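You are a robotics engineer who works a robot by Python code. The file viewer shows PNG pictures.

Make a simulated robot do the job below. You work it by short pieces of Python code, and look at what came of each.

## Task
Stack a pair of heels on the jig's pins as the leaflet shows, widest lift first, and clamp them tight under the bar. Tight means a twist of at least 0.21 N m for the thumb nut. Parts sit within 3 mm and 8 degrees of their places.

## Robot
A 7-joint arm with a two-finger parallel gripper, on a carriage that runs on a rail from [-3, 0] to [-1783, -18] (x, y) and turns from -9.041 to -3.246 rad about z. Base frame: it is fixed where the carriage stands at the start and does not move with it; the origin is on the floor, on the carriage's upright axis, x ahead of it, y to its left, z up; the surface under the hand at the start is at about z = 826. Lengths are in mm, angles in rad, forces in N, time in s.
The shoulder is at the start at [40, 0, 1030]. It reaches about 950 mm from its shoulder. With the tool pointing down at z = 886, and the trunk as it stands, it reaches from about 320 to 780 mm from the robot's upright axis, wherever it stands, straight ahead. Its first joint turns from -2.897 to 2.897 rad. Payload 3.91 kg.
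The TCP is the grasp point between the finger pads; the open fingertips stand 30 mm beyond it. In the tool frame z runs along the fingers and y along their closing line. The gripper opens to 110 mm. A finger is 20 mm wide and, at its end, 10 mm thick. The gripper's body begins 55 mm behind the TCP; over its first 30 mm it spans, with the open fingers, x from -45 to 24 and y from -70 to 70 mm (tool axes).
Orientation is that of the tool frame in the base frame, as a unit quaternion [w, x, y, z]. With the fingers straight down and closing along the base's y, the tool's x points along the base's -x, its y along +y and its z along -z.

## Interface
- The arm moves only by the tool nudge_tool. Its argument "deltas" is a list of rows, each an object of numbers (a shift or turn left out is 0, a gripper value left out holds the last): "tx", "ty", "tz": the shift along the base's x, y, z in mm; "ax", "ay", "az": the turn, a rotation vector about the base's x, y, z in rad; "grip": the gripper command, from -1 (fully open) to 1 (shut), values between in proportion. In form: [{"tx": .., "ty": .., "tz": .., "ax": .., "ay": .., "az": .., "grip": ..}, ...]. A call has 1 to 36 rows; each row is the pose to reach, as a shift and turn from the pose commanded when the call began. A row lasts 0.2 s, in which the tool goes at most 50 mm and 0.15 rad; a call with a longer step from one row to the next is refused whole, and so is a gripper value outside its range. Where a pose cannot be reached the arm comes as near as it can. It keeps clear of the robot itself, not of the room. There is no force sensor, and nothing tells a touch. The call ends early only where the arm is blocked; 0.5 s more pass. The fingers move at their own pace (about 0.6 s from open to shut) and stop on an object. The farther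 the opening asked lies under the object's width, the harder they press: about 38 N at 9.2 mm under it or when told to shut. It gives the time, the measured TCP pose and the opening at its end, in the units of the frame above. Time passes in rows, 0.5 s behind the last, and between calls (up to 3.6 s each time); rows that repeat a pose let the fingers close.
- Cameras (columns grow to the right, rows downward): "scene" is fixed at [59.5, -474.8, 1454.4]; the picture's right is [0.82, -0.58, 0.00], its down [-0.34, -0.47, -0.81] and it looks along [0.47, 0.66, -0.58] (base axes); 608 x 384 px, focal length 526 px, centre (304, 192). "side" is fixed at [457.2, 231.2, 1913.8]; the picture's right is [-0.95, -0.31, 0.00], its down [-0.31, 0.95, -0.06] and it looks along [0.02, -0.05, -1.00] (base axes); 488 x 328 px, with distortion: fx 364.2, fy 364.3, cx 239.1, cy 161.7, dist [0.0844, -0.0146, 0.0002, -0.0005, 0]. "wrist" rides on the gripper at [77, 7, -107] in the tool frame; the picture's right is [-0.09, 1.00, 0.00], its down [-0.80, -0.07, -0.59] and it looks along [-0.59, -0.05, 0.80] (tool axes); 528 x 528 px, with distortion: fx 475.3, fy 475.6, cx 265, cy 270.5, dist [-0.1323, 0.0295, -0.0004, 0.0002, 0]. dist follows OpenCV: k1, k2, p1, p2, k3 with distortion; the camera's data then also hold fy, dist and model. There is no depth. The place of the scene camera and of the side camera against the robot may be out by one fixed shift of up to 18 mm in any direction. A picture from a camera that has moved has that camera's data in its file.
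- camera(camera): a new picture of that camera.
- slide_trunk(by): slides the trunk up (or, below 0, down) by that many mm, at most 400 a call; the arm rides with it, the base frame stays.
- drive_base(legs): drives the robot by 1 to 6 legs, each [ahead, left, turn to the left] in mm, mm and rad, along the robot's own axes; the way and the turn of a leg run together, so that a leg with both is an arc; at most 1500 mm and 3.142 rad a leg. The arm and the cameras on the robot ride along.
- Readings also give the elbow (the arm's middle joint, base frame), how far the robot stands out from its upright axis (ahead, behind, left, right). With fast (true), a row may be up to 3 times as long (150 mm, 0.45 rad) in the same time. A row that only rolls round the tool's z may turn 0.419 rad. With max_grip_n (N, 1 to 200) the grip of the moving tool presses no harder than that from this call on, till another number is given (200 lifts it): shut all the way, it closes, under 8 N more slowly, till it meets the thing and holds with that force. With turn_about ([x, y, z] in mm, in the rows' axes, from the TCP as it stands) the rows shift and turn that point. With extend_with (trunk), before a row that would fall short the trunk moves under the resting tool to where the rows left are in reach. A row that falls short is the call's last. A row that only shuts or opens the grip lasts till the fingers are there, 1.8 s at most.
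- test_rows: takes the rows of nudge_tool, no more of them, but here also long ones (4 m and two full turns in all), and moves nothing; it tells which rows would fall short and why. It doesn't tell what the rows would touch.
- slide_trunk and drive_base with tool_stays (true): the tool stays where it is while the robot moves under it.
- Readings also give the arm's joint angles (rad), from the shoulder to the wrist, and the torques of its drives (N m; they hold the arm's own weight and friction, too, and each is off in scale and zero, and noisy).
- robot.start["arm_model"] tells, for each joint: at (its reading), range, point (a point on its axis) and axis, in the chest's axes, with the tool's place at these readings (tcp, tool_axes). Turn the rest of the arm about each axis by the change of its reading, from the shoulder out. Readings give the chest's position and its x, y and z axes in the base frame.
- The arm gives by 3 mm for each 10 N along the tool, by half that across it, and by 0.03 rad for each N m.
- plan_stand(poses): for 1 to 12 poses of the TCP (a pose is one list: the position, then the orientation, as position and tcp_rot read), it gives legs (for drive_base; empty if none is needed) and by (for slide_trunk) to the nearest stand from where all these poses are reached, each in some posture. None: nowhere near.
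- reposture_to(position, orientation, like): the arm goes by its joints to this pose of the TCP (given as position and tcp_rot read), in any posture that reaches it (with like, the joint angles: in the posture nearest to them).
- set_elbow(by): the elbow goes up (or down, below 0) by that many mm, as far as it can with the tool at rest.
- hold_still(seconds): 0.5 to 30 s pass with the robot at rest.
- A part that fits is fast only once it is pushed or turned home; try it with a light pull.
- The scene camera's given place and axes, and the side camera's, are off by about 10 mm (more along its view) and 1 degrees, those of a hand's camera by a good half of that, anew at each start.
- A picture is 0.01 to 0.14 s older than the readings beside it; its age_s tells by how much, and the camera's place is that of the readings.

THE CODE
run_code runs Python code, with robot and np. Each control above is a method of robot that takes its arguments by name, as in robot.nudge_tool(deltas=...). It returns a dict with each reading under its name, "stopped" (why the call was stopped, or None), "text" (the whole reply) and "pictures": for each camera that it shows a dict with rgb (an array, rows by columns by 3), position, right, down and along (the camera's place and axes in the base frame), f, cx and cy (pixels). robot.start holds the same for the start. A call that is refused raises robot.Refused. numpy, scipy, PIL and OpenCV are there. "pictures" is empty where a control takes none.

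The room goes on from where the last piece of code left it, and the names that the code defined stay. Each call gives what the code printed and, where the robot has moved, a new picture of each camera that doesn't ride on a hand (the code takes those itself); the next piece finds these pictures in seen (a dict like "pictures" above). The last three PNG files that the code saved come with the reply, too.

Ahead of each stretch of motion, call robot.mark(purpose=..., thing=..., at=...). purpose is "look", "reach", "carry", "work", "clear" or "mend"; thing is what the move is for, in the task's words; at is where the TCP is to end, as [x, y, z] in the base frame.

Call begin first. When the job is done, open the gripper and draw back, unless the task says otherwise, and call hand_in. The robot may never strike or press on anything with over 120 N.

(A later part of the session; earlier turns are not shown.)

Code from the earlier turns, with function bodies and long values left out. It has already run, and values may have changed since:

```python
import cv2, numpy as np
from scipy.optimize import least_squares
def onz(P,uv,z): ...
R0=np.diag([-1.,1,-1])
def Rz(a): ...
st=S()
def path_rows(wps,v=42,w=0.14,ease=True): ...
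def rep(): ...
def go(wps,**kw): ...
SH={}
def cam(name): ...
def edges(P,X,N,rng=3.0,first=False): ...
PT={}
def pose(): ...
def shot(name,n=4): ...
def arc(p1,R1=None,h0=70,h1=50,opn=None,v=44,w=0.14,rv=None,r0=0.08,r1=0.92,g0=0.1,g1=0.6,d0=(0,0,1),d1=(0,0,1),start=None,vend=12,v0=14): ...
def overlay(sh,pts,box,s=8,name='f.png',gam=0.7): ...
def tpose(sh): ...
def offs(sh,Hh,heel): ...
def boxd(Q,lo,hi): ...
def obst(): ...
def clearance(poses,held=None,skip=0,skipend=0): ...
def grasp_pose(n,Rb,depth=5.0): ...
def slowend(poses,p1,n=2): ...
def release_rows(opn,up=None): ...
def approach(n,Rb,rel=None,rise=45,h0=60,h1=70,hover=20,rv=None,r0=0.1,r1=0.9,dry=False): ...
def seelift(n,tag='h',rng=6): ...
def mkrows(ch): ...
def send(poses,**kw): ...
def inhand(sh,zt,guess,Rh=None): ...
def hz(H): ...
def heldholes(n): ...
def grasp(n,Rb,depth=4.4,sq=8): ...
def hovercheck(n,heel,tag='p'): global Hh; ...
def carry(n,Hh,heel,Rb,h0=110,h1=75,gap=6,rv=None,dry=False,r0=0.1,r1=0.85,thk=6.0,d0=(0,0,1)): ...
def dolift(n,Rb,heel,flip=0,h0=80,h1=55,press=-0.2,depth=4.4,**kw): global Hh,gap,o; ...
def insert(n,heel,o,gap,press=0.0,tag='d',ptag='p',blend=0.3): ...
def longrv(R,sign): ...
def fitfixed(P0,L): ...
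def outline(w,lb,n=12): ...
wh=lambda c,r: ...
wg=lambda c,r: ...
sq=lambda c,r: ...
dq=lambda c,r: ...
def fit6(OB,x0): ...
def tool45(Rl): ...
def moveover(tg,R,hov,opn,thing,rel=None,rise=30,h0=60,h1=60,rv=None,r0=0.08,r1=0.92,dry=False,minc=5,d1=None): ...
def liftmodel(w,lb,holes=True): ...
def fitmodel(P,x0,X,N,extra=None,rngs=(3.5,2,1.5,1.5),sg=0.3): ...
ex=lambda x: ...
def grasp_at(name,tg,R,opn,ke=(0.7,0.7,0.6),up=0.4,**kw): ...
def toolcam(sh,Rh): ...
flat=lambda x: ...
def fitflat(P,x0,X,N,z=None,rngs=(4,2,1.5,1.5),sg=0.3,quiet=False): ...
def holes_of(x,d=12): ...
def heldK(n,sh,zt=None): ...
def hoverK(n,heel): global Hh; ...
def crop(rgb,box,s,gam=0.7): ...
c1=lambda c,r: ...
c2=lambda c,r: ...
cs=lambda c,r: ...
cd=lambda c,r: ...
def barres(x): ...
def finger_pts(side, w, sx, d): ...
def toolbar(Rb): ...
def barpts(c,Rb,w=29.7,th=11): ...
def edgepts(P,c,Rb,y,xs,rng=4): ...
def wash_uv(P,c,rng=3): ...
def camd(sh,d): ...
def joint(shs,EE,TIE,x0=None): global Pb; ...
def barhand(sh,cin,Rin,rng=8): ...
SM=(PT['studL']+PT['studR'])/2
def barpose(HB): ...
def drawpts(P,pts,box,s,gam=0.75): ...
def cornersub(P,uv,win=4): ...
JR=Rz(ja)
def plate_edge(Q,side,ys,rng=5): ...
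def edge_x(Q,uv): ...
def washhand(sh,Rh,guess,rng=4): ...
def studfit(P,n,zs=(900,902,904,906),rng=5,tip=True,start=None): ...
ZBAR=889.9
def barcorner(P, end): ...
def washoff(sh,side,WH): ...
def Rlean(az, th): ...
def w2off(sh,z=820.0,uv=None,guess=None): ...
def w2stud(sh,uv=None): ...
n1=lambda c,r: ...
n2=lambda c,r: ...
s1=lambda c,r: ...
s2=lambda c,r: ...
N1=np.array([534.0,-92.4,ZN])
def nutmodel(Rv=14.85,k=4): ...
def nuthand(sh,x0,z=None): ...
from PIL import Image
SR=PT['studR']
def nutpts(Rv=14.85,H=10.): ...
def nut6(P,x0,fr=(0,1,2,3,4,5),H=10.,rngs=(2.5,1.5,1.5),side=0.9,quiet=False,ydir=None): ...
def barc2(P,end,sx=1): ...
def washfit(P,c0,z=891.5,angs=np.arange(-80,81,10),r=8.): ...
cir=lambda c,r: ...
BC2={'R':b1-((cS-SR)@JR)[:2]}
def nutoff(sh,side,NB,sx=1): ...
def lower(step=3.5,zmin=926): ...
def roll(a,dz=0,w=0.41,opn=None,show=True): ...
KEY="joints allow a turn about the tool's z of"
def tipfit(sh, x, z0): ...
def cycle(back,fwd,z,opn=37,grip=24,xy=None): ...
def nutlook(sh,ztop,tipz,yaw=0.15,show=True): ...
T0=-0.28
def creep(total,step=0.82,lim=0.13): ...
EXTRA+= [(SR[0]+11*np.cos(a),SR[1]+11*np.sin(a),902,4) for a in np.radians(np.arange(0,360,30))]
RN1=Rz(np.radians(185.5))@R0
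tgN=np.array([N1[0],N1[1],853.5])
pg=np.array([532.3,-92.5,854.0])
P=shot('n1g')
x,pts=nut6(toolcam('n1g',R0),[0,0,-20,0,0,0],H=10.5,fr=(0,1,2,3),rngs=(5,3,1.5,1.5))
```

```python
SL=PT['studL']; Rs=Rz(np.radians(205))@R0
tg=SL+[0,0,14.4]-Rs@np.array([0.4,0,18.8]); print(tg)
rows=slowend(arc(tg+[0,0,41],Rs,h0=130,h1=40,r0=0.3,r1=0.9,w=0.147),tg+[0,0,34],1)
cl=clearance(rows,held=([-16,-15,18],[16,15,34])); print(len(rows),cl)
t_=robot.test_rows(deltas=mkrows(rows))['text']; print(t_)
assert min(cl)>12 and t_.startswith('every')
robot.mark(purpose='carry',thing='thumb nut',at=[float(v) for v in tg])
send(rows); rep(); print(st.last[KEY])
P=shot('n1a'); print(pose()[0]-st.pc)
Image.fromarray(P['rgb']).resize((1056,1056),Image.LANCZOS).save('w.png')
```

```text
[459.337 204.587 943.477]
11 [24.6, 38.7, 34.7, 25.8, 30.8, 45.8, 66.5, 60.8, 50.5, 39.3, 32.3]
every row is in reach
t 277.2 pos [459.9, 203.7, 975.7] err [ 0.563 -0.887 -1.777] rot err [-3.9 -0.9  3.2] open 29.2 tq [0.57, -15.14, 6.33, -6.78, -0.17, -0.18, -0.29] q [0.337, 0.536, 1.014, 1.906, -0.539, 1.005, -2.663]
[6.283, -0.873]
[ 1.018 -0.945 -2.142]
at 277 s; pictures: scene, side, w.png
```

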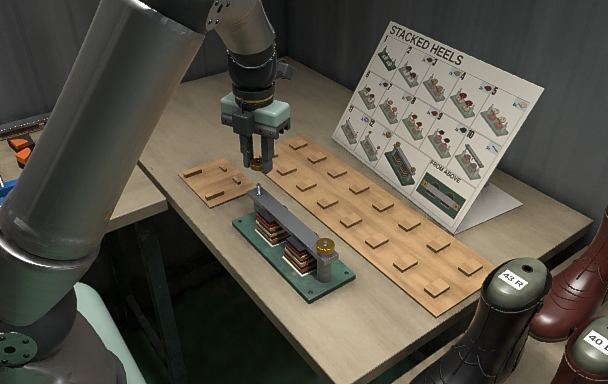

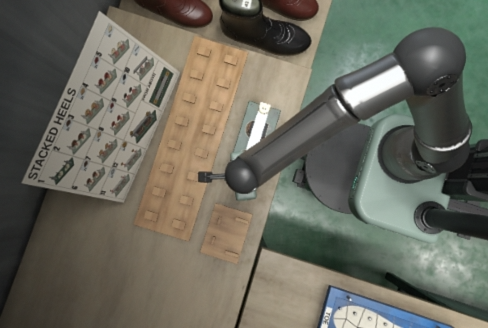

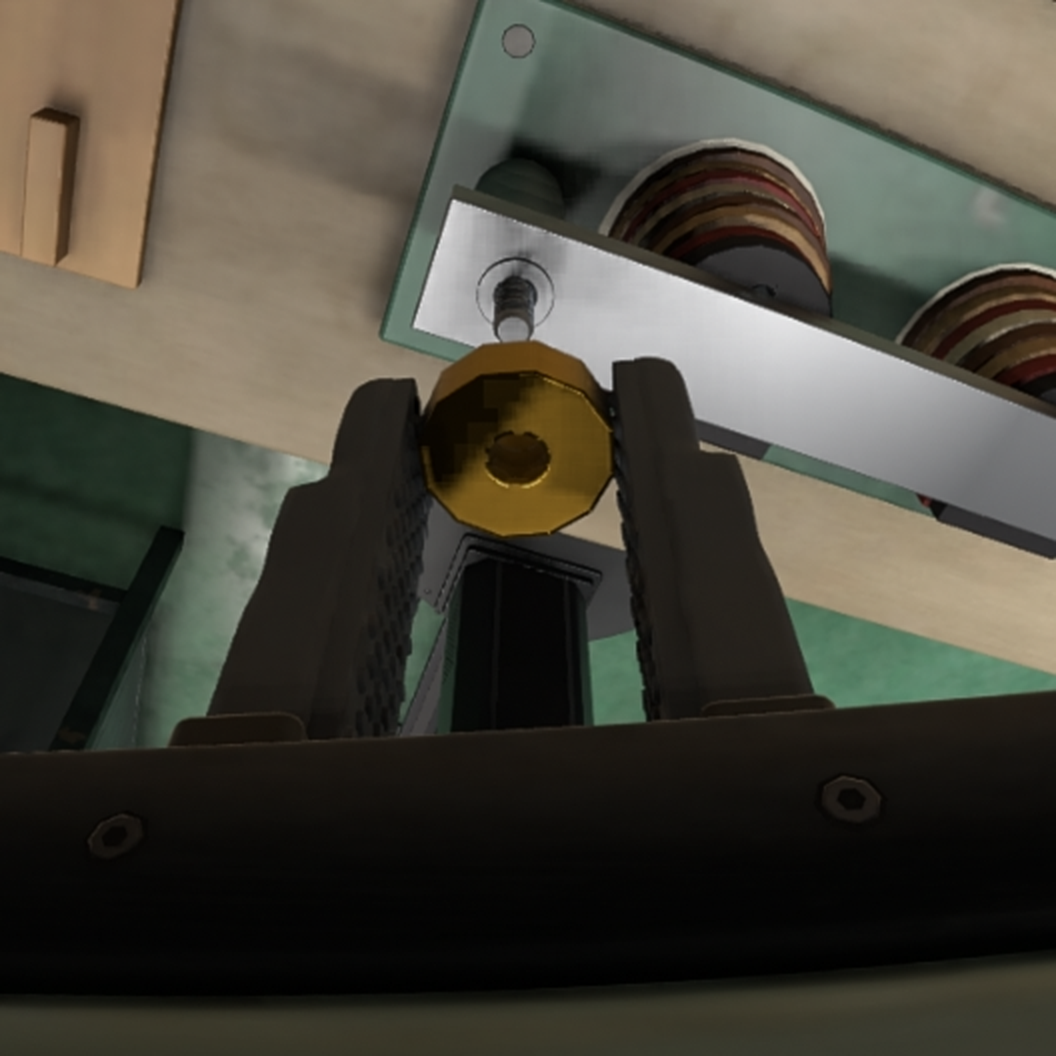

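```python
Pt=toolcam('n1a',R0)
x6,_=nut6(Pt,[-0.5,0,-18.8,0,0,0],H=10.5,rngs=(4,2,1.5,1.5)); x4,pts=nut6(Pt,[-0.5,0,-18.8,0,0,0],H=10.5,fr=(0,1,2,3),rngs=(4,2,1.5,1.5))
P=cam('n1a')
cS=studfit(P,'studL',zs=(896,898,900,902,904,906),start=SL+[0.3,0,0],rng=2.5)
b1=barc2(P,1,1); BC2['L']=b1-((cS-SL)@JR)[:2]; print(BC2)
NB=R0.T@(x4[:3]+[0,0,-14.4]); s_=SH['n1a']; print(NB,'nut bottom - stud',s_['p']+s_['R']@NB-cS)
C=np.r_[SM[:2],ZBAR]
overlay('n1a',cir(cS,3)+cir(np.r_[cS[:2],891.5],4)+[C+JR@[b1[0],y,0] for y in np.arange(87,118,3)]+[C+JR@[x,b1[1],0] for x in np.arange(-15,15,3)]+list(s_['p']+pts@R0@s_['R'].T),(195,85,325,280),6);
```

```text
nut6 [  0.222  -0.184 -20.146   0.007   0.058  -0.016] med 0.25
  nut6 [ -0.485  -0.124 -18.453  -0.      0.      0.   ] med 0.15
  stud [1.233 0.313 0.   ] res [ 0.    0.31  0.41  0.13 -0.06 -0.17 -0.16 -0.13  0.02  0.22  0.2   0.18  0.   -0.    0.39 -0.1  -0.06 -0.11 -0.07 -0.14 -0.14 -0.19 -0.11]
   bar x [14.8 14.8 14.8 14.7 14.8 14.9 14.8 14.8 14.7 14.8 14.8 14.7 14.8] y [117.8 117.8 117.8 117.7 117.7 117.7 117.8 117.8]
{'R': array([  14.456, -116.994]), 'L': array([ 13.557, 117.461])}
[ 0.485 -0.124 32.853] nut bottom - stud [-0.16  -1.205 32.205]
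at 277 s; pictures: f.png
```

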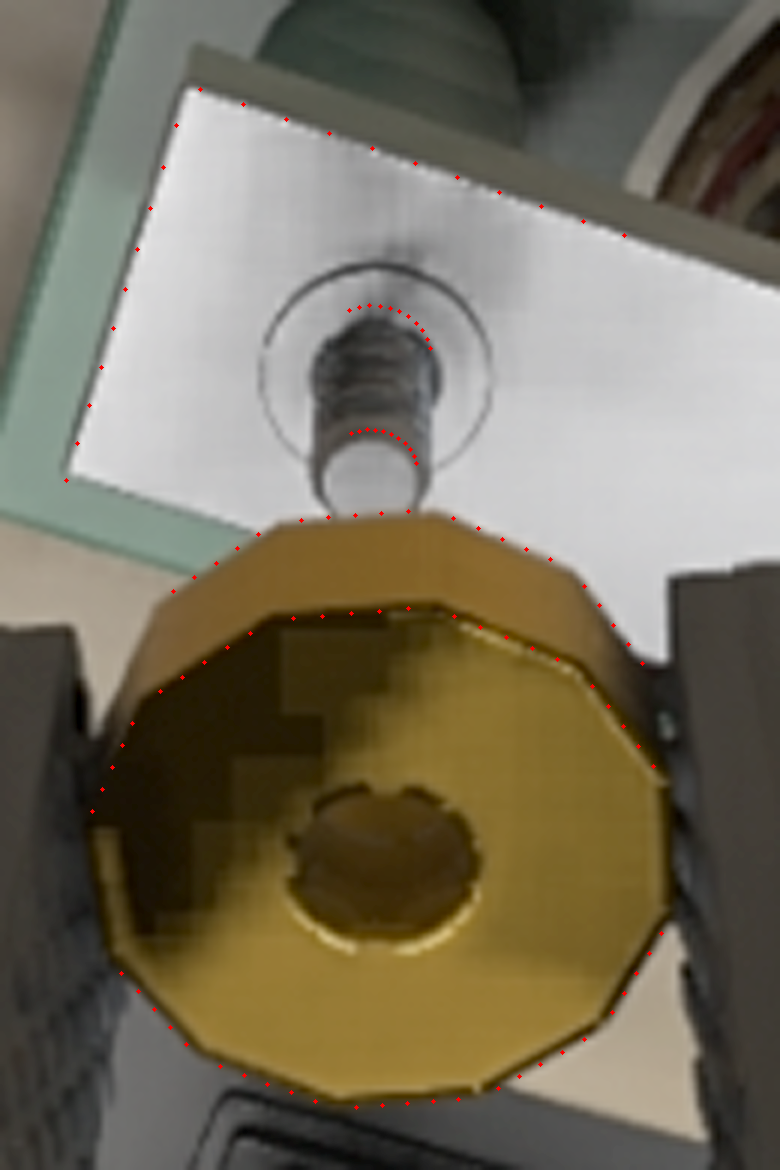

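```python
def cir(c,r): return [np.array(c)+r*np.array([np.cos(a),np.sin(a),0]) for a in np.radians(np.arange(0,360,15))]
c=SL+[0.5,0,0]
for rg in (1.0,0.8):
    v=P['position']-c; a0=np.arctan2(v[1],v[0]); AA=a0+np.radians(np.arange(-120,121,12)); N=np.c_[np.cos(AA),np.sin(AA),0*AA]; X=c+3*N
    uv,w=edges(P,X,N,rg); d=((onz(P,uv,c[2])-X)*N).sum(1); w=np.sqrt(np.minimum(w/(np.median(w)+1e-6),1))
    s=least_squares(lambda y:w*(d-N[:,:2]@y[:2]-y[2]),[0,0,0],loss='cauchy',f_scale=0.1); c[:2]+=s.x[:2]; print(c-SL,s.x[2],np.round(s.fun,1))
cS=c; BC2['L']=b1-((cS-SL)@JR)[:2]; print(BC2); o=s_['p']+s_['R']@NB-cS; print(o)
overlay('n1a',cir(cS,3)+cir(np.r_[cS[:2],891.5],4),(220,100,300,180),10);
p1=st.pc-np.r_[o[:2]*0.6,0]; p1[2]=tg[2]+5
assert np.linalg.norm(o[:2])<2.5
go([dict(p=np.r_[p1[:2],p1[2]+7],v=12),dict(p=p1,n=2)])
P=shot('n1b'); o=nutoff('n1b','L',NB)
x4,pts=nut6(toolcam('n1b',R0),[-0.5,0,-18.5,0,0,0],H=10.5,fr=(0,1,2,3))
Image.fromarray((255*(P['rgb'][90:330,140:380]/255.)**0.75).astype(np.uint8)).resize((960,960),Image.LANCZOS).save('w.png')
```

```text
[0.579 0.139 0.   ] -0.09261776516125124 [-0.   0.   0.  -0.  -0.   0.   0.1  0.  -0.  -0.  -0.1 -0.   0.  -0.  -0.   0.   0.1  0.  -0.   0.   0. ]
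[0.598 0.152 0.   ] -0.10844798578655623 [-0.  -0.  -0.  -0.   0.   0.   0.1  0.   0.  -0.  -0.1 -0.   0.  -0.  -0.   0.   0.1  0.  -0.  -0.   0. ]
{'R': array([  14.456, -116.994]), 'L': array([ 14.194, 117.616])}
[ 0.476 -1.044 32.205]
t 278.2 pos [459.8, 203.8, 947.7] err [ 0.749 -1.414 -0.777] rot err [-2.  -0.4  5.1] open 29.2 tq [0.09, -15.64, 6.53, -7.02, -0.13, -0.12, -0.3] q [0.3, 0.576, 0.97, 1.936, -0.59, 0.946, -2.623]
   bar x [14.7 14.7 14.7 14.8 14.  14.2 14.4 14.3 14.8 14.7 14.3 14.3 14.7] y [117.1 117.1 117.  117.  117.1 117.7 117.7 117.7]
  corner shift [ 0.509 -0.498] nut-stud [-0.024 -0.067  3.881] err [ 0.213 -0.756 -1.466]
  nut6 [ -0.495  -0.102 -18.532  -0.01    0.      0.   ] med 0.19
at 278 s; pictures: scene, side, f.png, w.png
```

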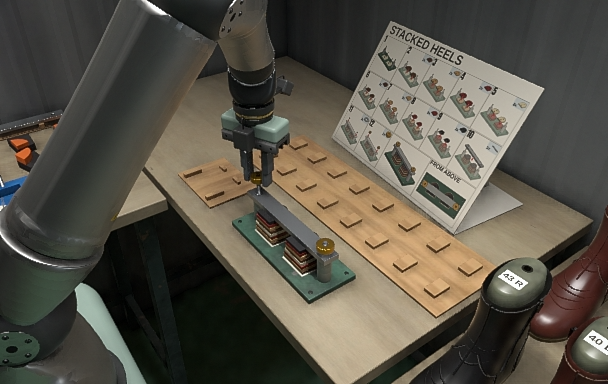

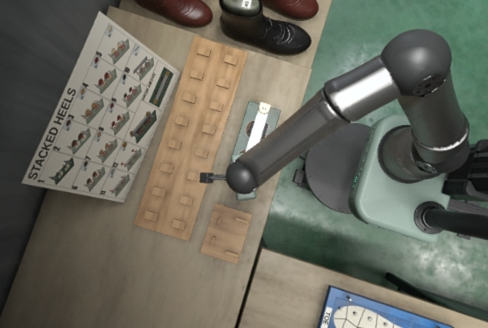

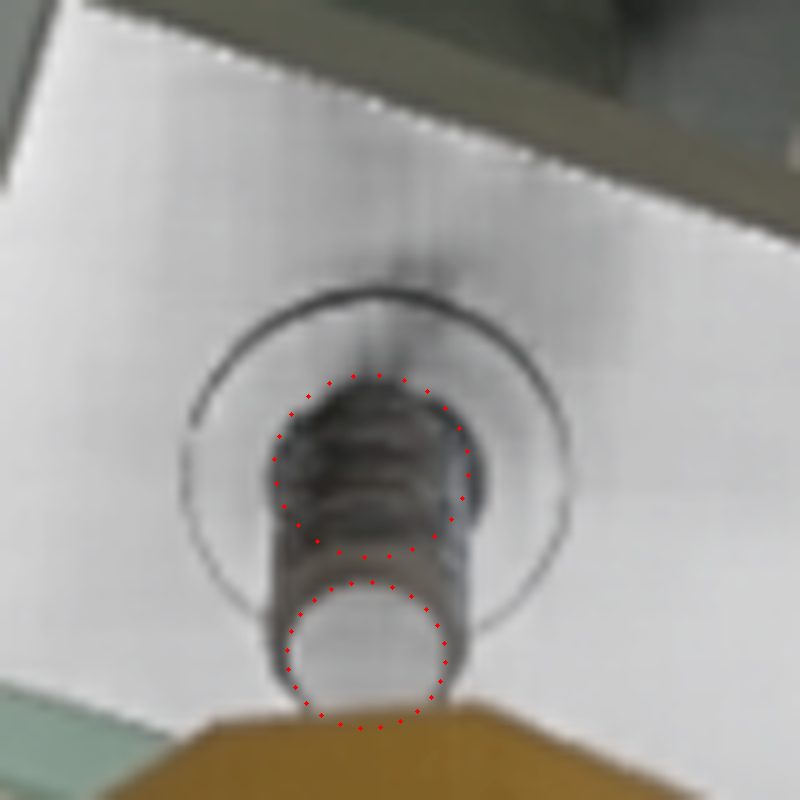

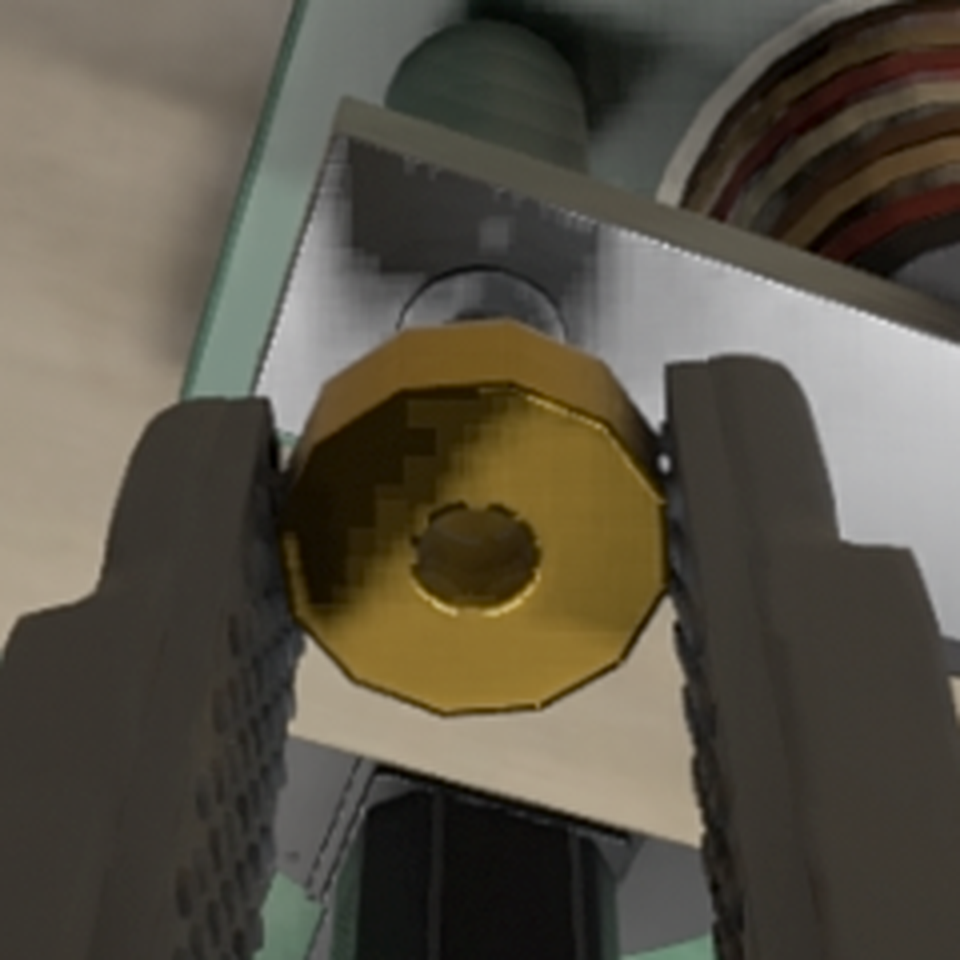

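```python
p1=st.pc+[0,-0.15,0]; p1[2]=tg[2]-4
go([dict(p=p1,n=3)]); e=pose()[0]-st.pc; print(e)
assert e[2]<0.8
p1[2]=927.6
go([dict(p=p1,n=3)]); e=pose()[0]-st.pc; print(e)
x,h=nutlook('n1c',911.7,-1.7,yaw=0.0)
```

```text
t 279.1 pos [459.2, 203.5, 938.2] err [ 0.149 -1.564 -1.277] rot err [-2.8  3.5  3.2] open 29.2 tq [-0.42, -15.76, 6.79, -7.78, -0.18, -0.42, -0.31] q [0.286, 0.592, 0.955, 1.941, -0.606, 0.932, -2.609]
[ 0.284 -0.804 -1.964]
t 280.0 pos [459.2, 204.9, 930.2] err [ 0.149 -0.164  2.6  ] rot err [-2.  -0.4  3.2] open 29.2 tq [-0.35, -13.86, 5.86, -4.77, -0.11, -0.72, -0.25] q [0.279, 0.602, 0.942, 1.95, -0.62, 0.911, -2.599]
[ 0.57  -0.846  1.649]
  nut in hand [ -0.676  -0.063 -18.13   -0.   ] top z by pose 911.12
  tip above nut top -1.69 lat [0.007 0.065] r 3.02
at 280 s; pictures: scene, side, w.png
```

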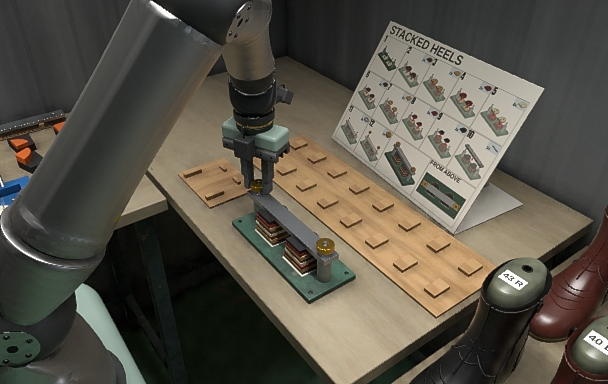

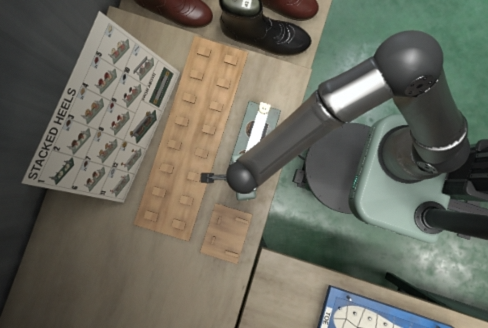

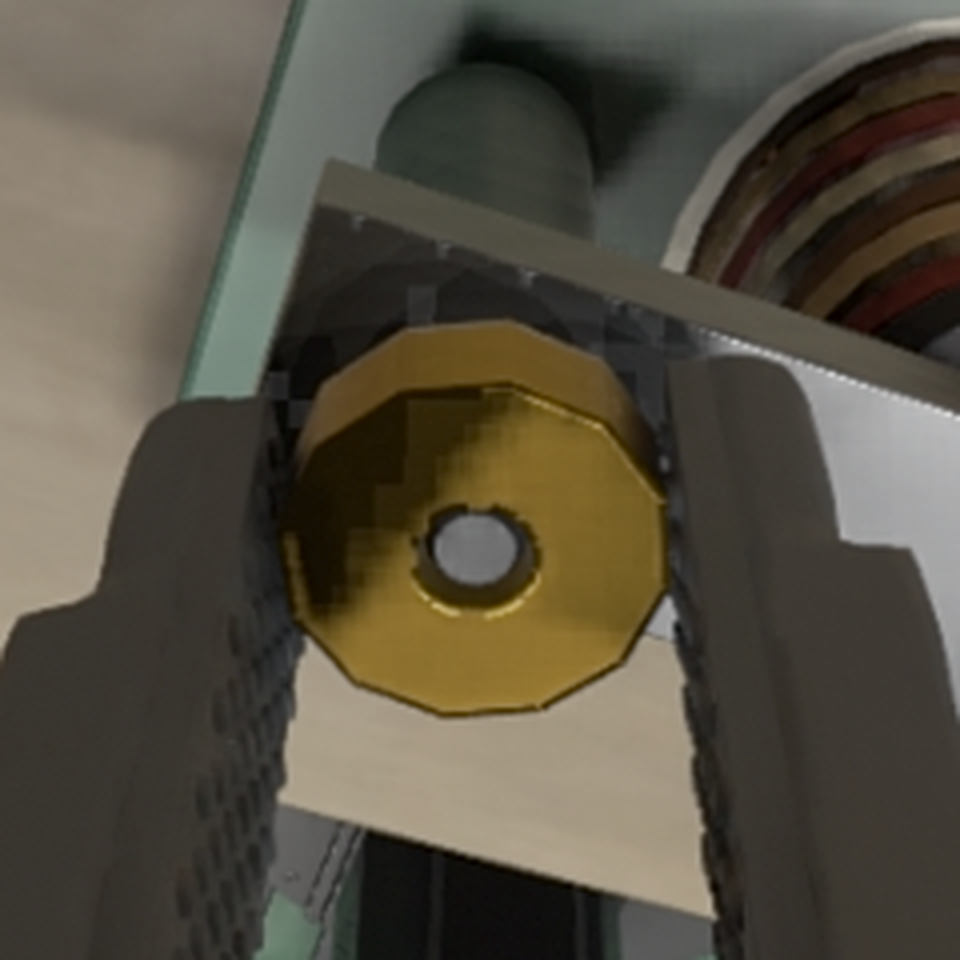

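```python
robot.mark(purpose='work',thing='thumb nut',at=[float(SL[0]),float(SL[1]),925.5])
a=-5.8
t_=robot.test_rows(deltas=mkrows(path_rows([dict(R=Rz(a)@st.Rc,rv=[0,0,a],w=0.415)])))['text']; assert t_.startswith('every'),t_
roll(a,w=0.415); print(st.last[KEY])
x,h=nutlook('n1d',910.5,-0.5,yaw=0.0)
s_=SH['n1d']; print('nut axis',s_['p']+s_['R']@R0.T@x[:3])
```

```text
t 283.2 q7 2.473 p [459.304 204.026 929.283] err [ 0.253 -1.037  1.683] rot err [-3.6  3.1  5.3] open 29.2 tq [-0.49, -15.13, 0.41, -7.25, 0.04, -0.96, -0.22]
[1.222, -6.283]
  nut in hand [ -0.558   0.042 -18.232   0.009] top z by pose 911.05
  tip above nut top -0.49 lat [-0.008 -0.07 ] r 3.02
nut axis [459.618 204.38  911.048]
at 283 s; pictures: scene, side, w.png
```

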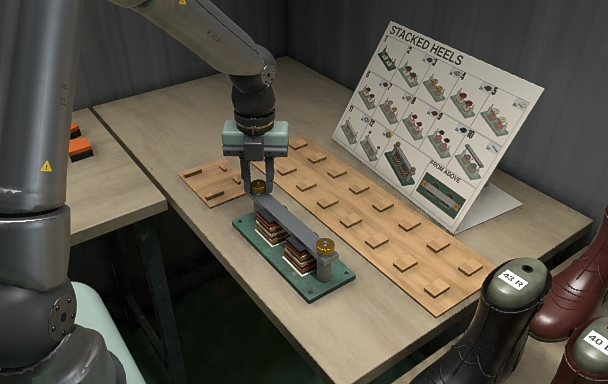

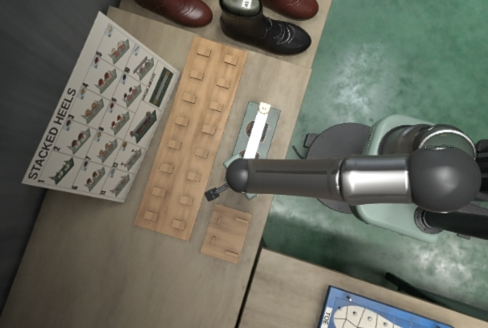

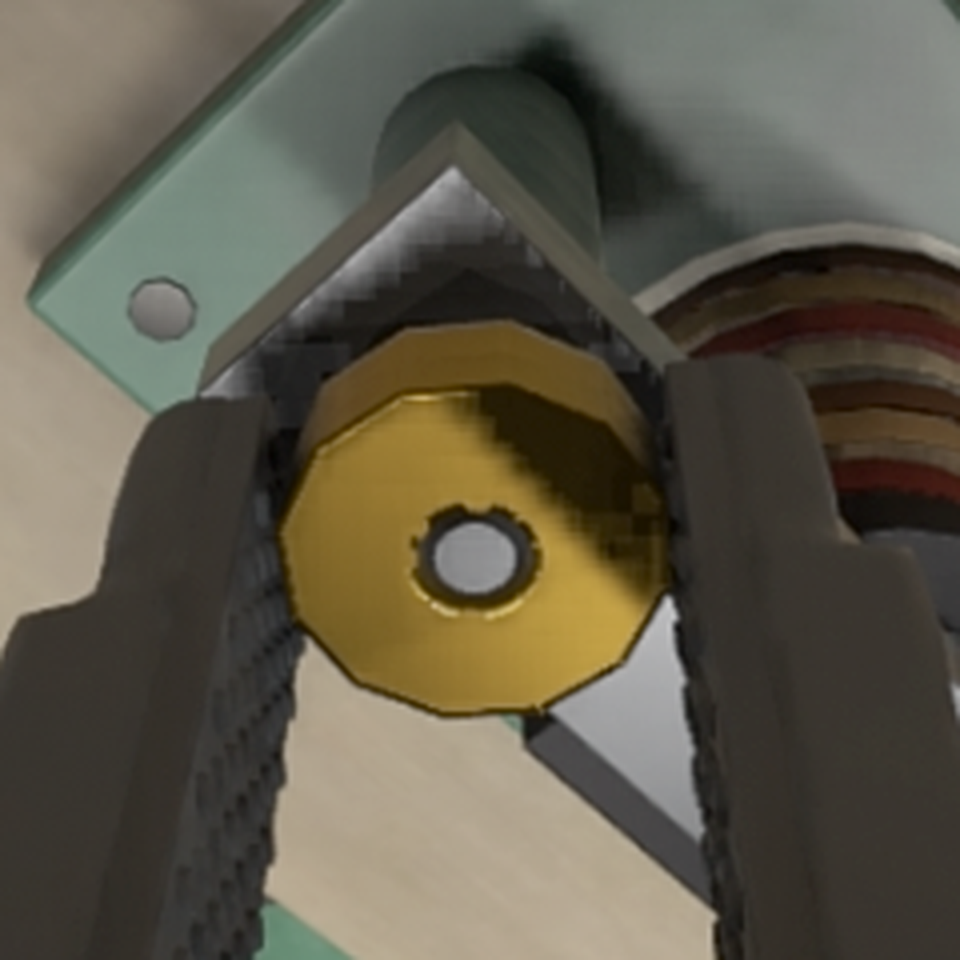

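```python
cycle(5.8,5.8,929.6,xy=[459.6,204.8],grip=23)
x,h=nutlook('n1e',909.5,0.7,yaw=0.05)
assert h>0.1 and st.last['joint torques'][6]<-0.1
cycle(5.8,5.8,928.4,grip=23)
x,h=nutlook('n1f',908.4,1.9,yaw=0.1)
```

```text
t 290.8 q7 2.471 p [459.647 205.137 927.947] err [ 0.047  0.337 -1.653] rot err [ 2.7 -0.5  3. ] open 27.2 tq [0.35, -18.22, 0.18, -7.99, -0.18, -0.01, -0.28] [1.222, -6.283]
  nut in hand [  0.448   0.045 -18.849  -0.114] top z by pose 909.10
  tip above nut top 0.63 lat [-0.011 -0.093] r 3.02
t 298.3 q7 2.48 p [459.861 205.353 926.834] err [ 0.261  0.553 -1.566] rot err [-3.4  4.1 -6.1] open 29.0 tq [1.0, -19.48, -1.75, -9.22, -0.47, -0.44, -0.33] [1.222, -6.283]
  nut in hand [  0.839  -0.009 -18.493  -0.133] top z by pose 908.34
  tip above nut top 1.83 lat [-0.007 -0.06 ] r 3.02
at 298 s; pictures: scene, side, w.png
```

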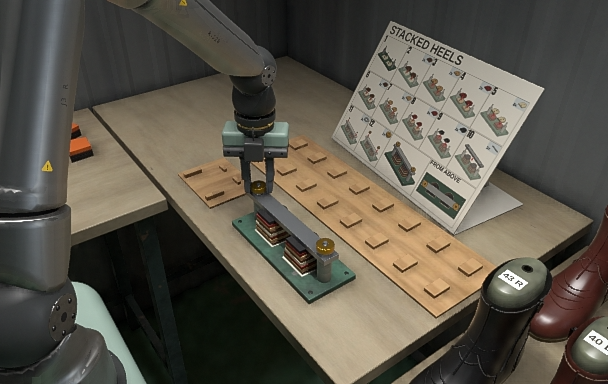

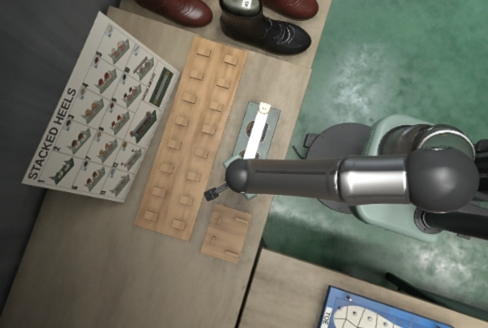

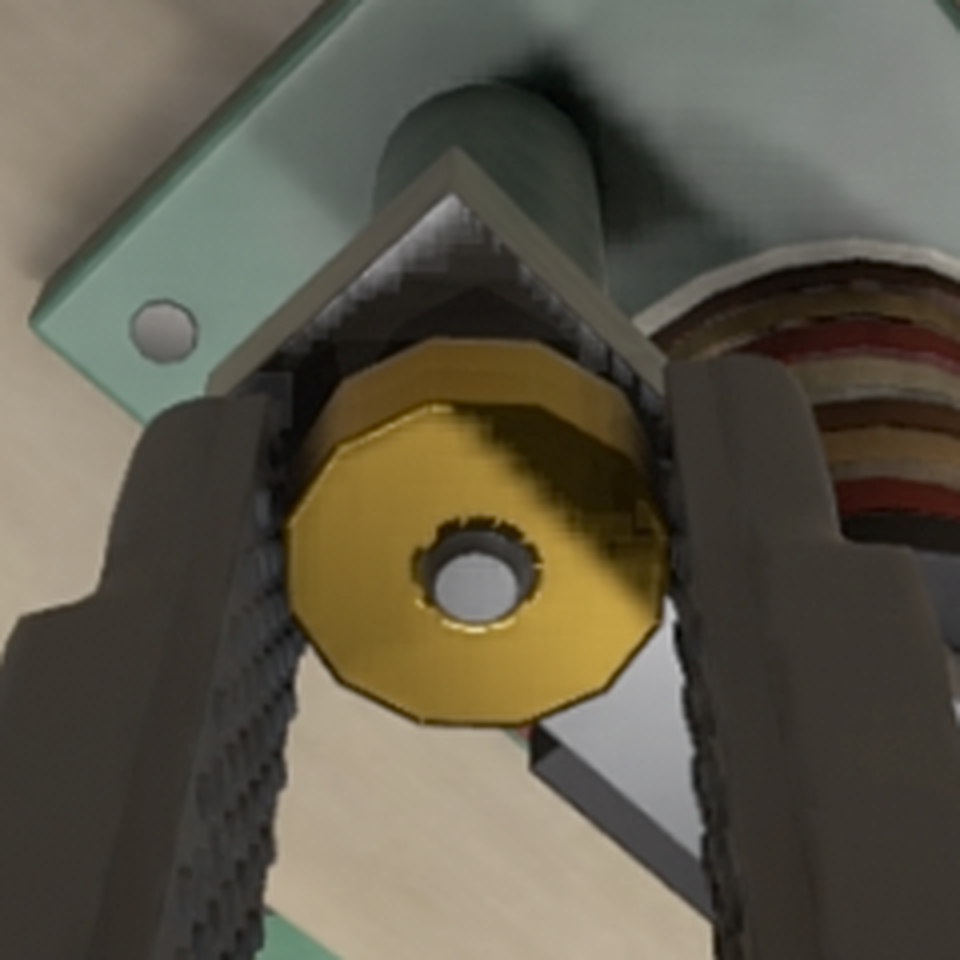

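```python
cycle(5.8,5.8,927.2,grip=23)
x,h=nutlook('n1i',907.2,3.0,yaw=-0.1)
```

```text
t 305.9 q7 2.47 p [460.023 205.038 925.969] err [ 0.423  0.238 -1.231] rot err [ 2.6 -3.4  2. ] open 28.5 tq [-0.28, -18.31, -0.46, -7.14, -0.13, -0.03, -0.21] [1.222, -6.283]
  nut in hand [  0.387   0.079 -18.407   0.321] top z by pose 907.56
  tip above nut top 2.94 lat [-0.009 -0.077] r 3.00
at 306 s; pictures: scene, side, w.png
```

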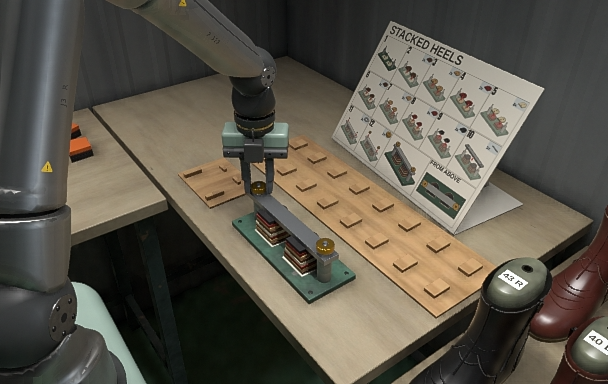

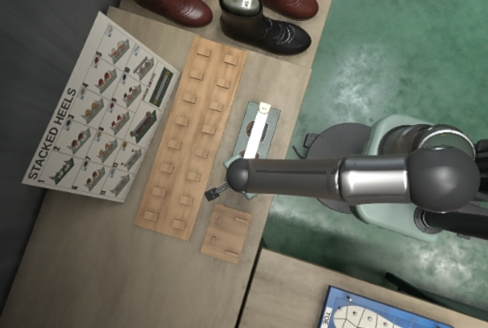

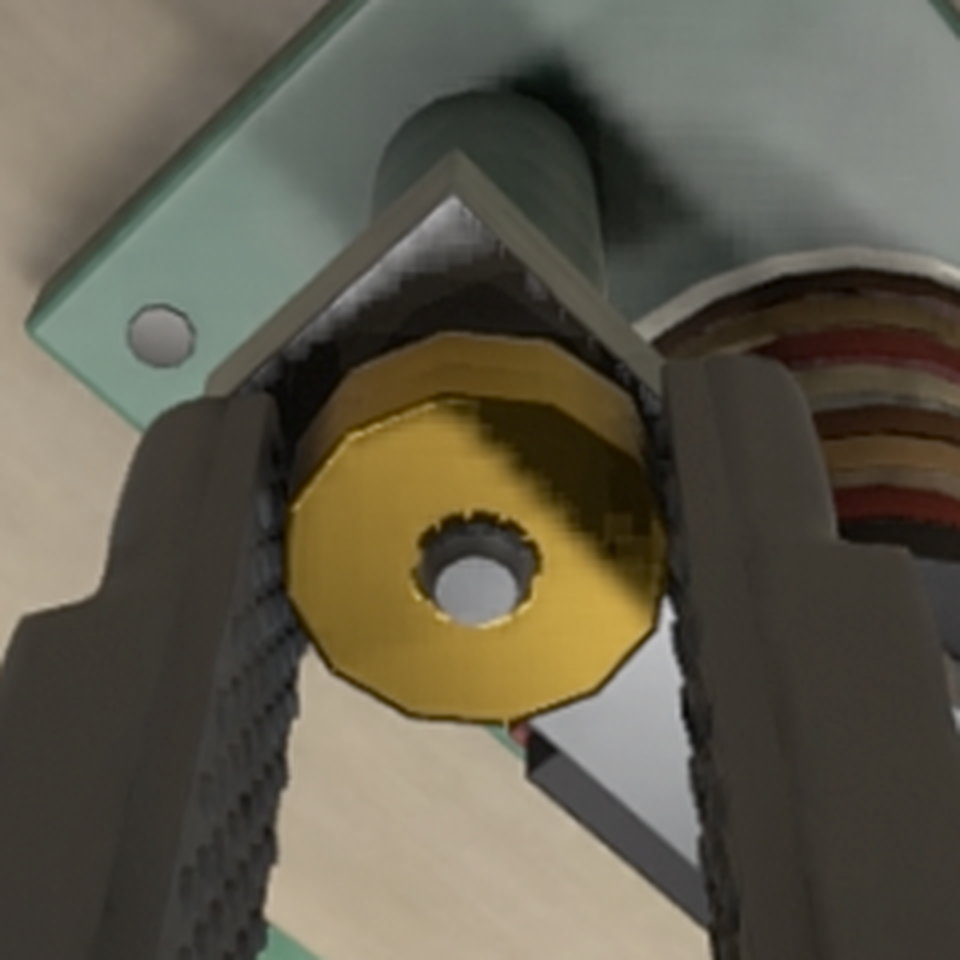

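```python
cycle(3.14,0.82,926.2,grip=17)
x,h=nutlook('n1j0',906.9,3.1,yaw=0.3,show=False); done=0.82; i=0
while st.last['joint torques'][6]-T0<0.40 and done<3.0:
    stp=0.3 if st.last['joint torques'][6]-T0<0.15 else 0.14
    roll(-stp); done+=stp; i+=1
    x,h=nutlook('n1j%d'%i,906.9,3.2,yaw=x[3])
print(done)
```

```text
t 309.8 q7 0.422 p [459.023 205.267 924.824] err [-0.577  0.467 -1.376] rot err [-0.8 -2.2 -4. ] open 28.2 tq [0.25, -17.13, 1.49, -6.08, -0.09, 0.48, -0.21] [3.491, -4.189]
  nut in hand [  0.683  -0.009 -18.802   0.33 ] top z by pose 906.02
  tip above nut top 3.16 lat [-0.007 -0.062] r 2.98
t 310.3 q7 0.684 p [459.47  204.688 924.403] err [-0.13  -0.112 -1.797] rot err [-1.8 -0.1  0.5] open 28.2 tq [-0.07, -17.42, 1.87, -6.73, -0.08, -0.09, -0.31]
  nut in hand [  0.609  -0.046 -18.687   0.326] top z by pose 905.72
  tip above nut top 3.21 lat [-0.009 -0.081] r 3.00
t 310.8 q7 0.951 p [459.863 204.988 925.223] err [ 0.263  0.188 -0.977] rot err [-2.4 -1.  -1.3] open 28.2 tq [0.01, -16.57, 1.12, -7.09, -0.13, -0.01, -0.26]
  nut in hand [  0.775  -0.109 -18.861   0.32 ] top z by pose 906.36
  tip above nut top 3.07 lat [0.001 0.011] r 2.96
t 311.7 q7 1.215 p [459.067 205.045 925.094] err [-0.533  0.245 -1.106] rot err [-2.1 -0.2  1.7] open 28.2 tq [0.03, -18.32, 1.19, -7.93, -0.1, -0.13, -0.28]
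  nut in hand [  0.66   -0.087 -18.656   0.323] top z by pose 906.44
  tip above nut top 3.15 lat [0.002 0.015] r 2.99
t 313.0 q7 1.48 p [459.428 205.173 924.894] err [-0.172  0.373 -1.306] rot err [-2.5  3.5  4.4] open 28.2 tq [-0.24, -21.74, 0.92, -9.27, -0.05, -0.19, -0.23]
  nut in hand [  0.742  -0.06  -18.767   0.314] top z by pose 906.13
  tip above nut top 3.16 lat [-0.005 -0.041] r 3.00
t 313.6 q7 1.735 p [459.295 204.595 925.252] err [-0.305 -0.205 -0.948] rot err [ 0.5 -0.  14.3] open 28.7 tq [0.44, -21.22, -0.94, -8.25, 0.17, 0.21, 0.1]
  nut in hand [  0.425  -0.085 -19.094   0.385] top z by pose 906.16
  tip above nut top 3.13 lat [0.    0.002] r 3.00
t 314.2 q7 1.862 p [460.06  204.044 926.046] err [ 0.46  -0.756 -0.154] rot err [0.7 0.3 9.1] open 28.9 tq [0.15, -20.13, -0.48, -8.28, 0.07, -0.21, 0.04]
  nut in hand [  0.468  -0.169 -19.724   0.006] top z by pose 906.32
  tip above nut top 3.12 lat [0.008 0.072] r 3.02
t 314.7 q7 1.99 p [460.19  204.43  926.658] err [ 0.59  -0.37   0.458] rot err [0.5 1.4 4.8] open 28.8 tq [-0.01, -19.82, -0.08, -8.16, -0.01, -0.29, -0.17]
  nut in hand [  0.35   -0.017 -20.03    0.148] top z by pose 906.63
  tip above nut top 3.17 lat [-0.007 -0.06 ] r 3.01
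t 315.7 q7 2.253 p [459.903 205.153 926.709] err [0.303 0.353 0.509] rot err [1.8 2.2 5.9] open 27.2 tq [-0.33, -16.64, -0.03, -6.73, 0.07, -0.34, -0.01]
  nut in hand [  0.586   0.022 -20.336  -0.113] top z by pose 906.37
  tip above nut top 3.23 lat [-0.013 -0.109] r 3.01
t 316.8 q7 2.365 p [460.386 204.916 926.452] err [0.786 0.116 0.252] rot err [ 3.5  1.1 17.3] open 27.1 tq [0.35, -15.34, -0.44, -6.15, 0.35, -0.22, 0.12]
  nut in hand [  0.422   0.05  -20.086  -0.082] top z by pose 906.37
  tip above nut top 3.33 lat [-0.014 -0.12 ] r 3.02
3.04
at 317 s; pictures: scene, side, w.png
```

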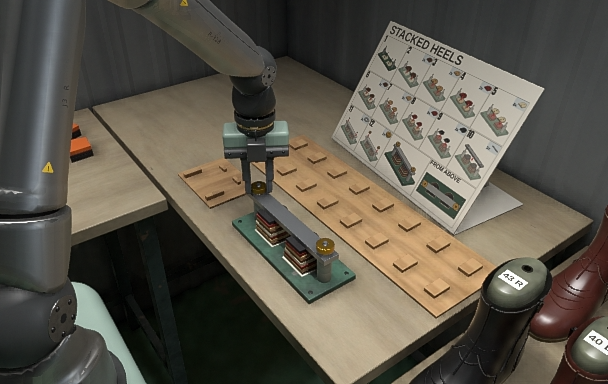

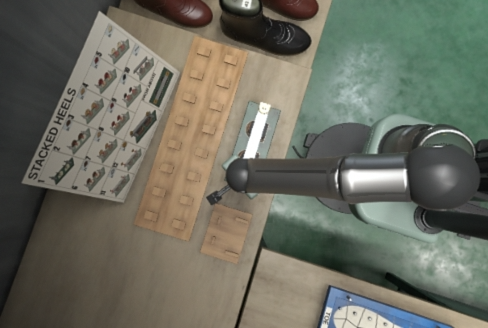

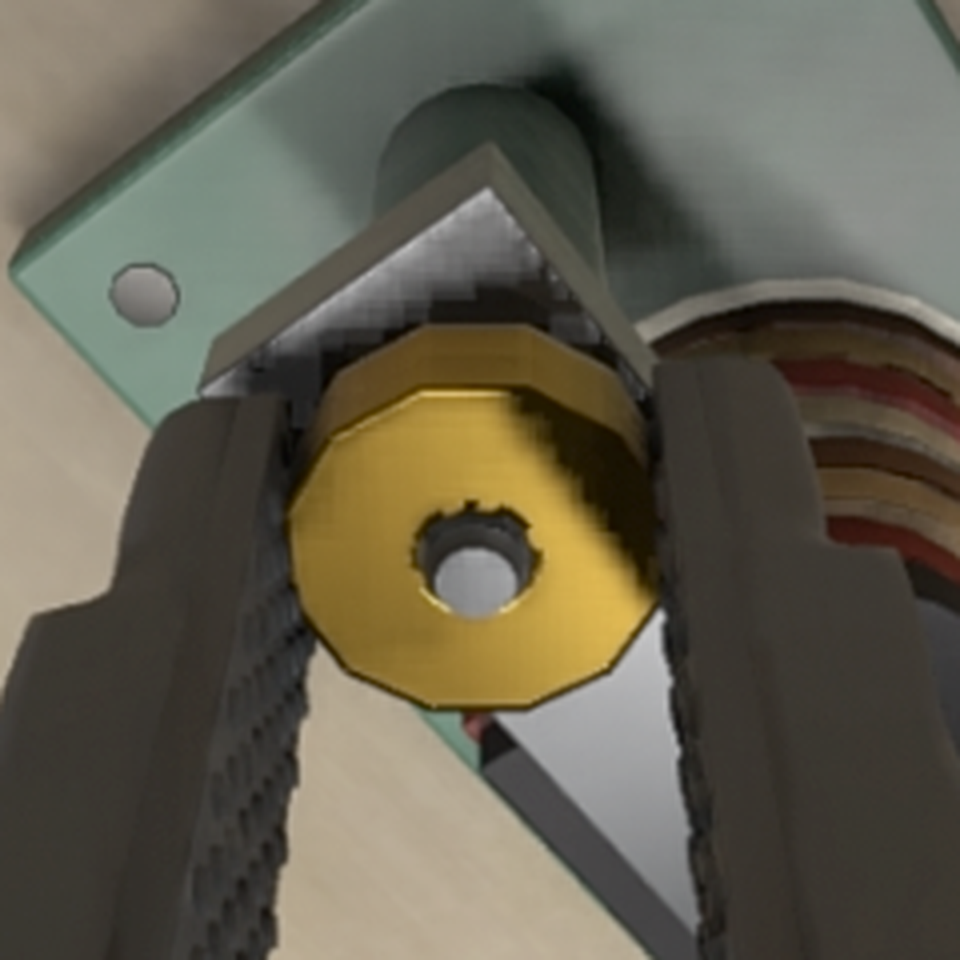

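```python
roll(-0.11)
x,h=nutlook('n1k',906.9,3.3,yaw=-0.06)
```

```text
t 317.4 q7 2.459 p [460.573 205.498 926.907] err [0.973 0.698 0.707] rot err [ 5.7 -1.7 19.5] open 28.0 tq [0.24, -16.18, -0.97, -5.26, 0.15, 0.2, 0.28]
  nut in hand [  0.741   0.041 -19.777   0.005] top z by pose 907.13
  tip above nut top 3.26 lat [-0.011 -0.097] r 3.01
at 317 s; pictures: scene, side, w.png
```

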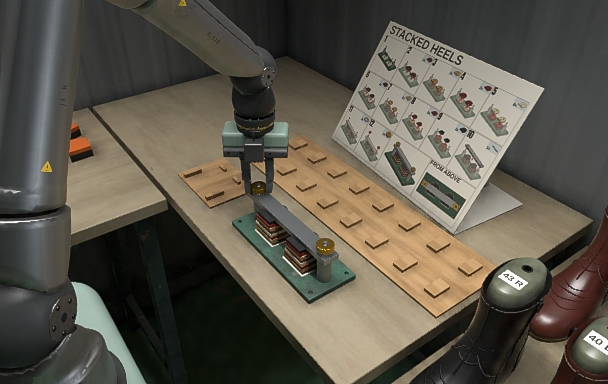

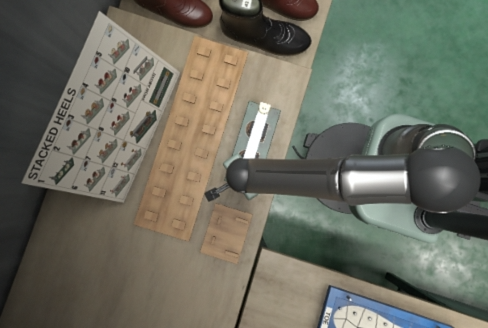

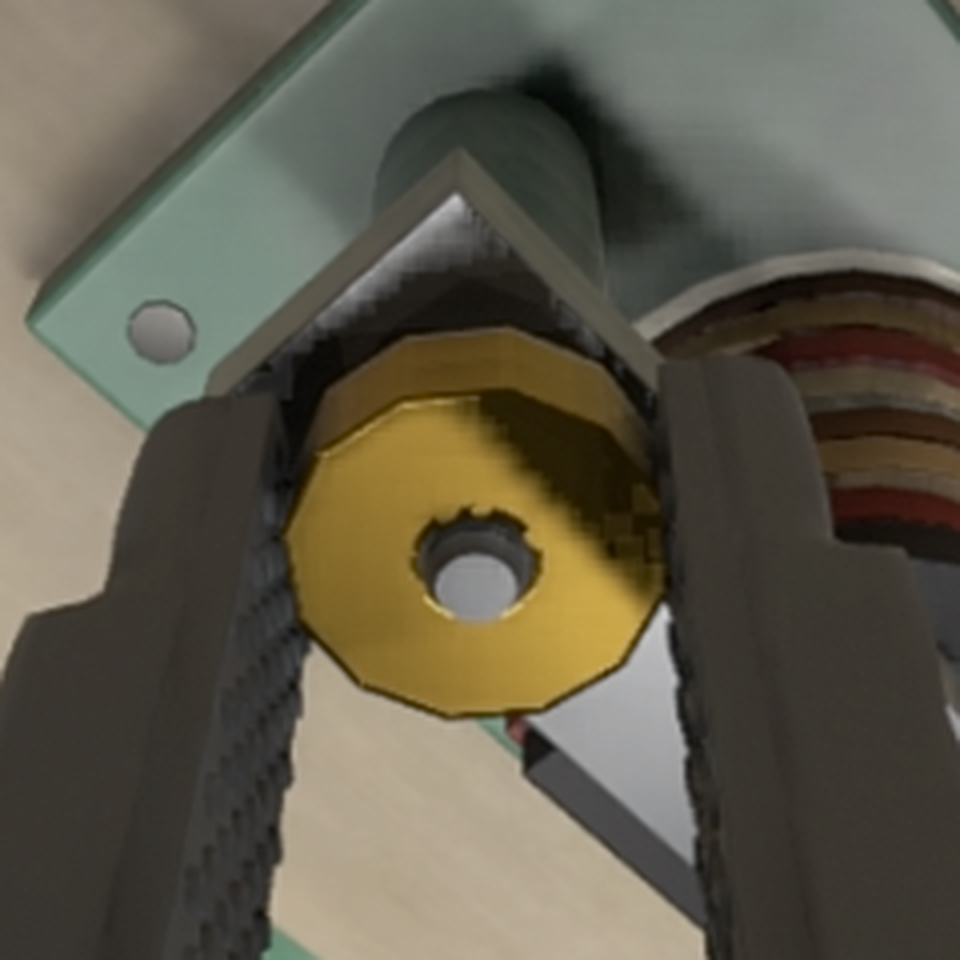

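```python
pe=st.pc+[0,0,150]
robot.mark(purpose='clear',thing='thumb nut',at=[float(v) for v in pe])
go([dict(open=46),dict(p=st.pc+[0,0,25]),dict(p=pe,open=110)])
P=shot('end')
Image.fromarray((255*(P['rgb']/255.)**0.8).astype(np.uint8)).resize((1056,1056),Image.LANCZOS).save('w.png')
im=np.mean([robot.camera(camera='scene')['pictures']['scene']['rgb'].astype(float) for i in range(6)],0)
Image.fromarray((255*(im[165:320,215:375]/255.)**0.75).astype(np.uint8)).resize((1120,1085),Image.LANCZOS).save('s.png')
```

```text
t 319.1 pos [460.3, 204.5, 1078.0] err [ 0.7 -0.3  1.8] rot err [ 1.8  0.9 -0.1] open 110.1 tq [0.04, -14.63, 0.94, -8.39, -0.06, -0.05, -0.34] q [-0.836, 0.248, -0.454, 1.754, 0.117, 1.166, 2.58]
at 319 s; pictures: scene, side, w.png, s.png
```

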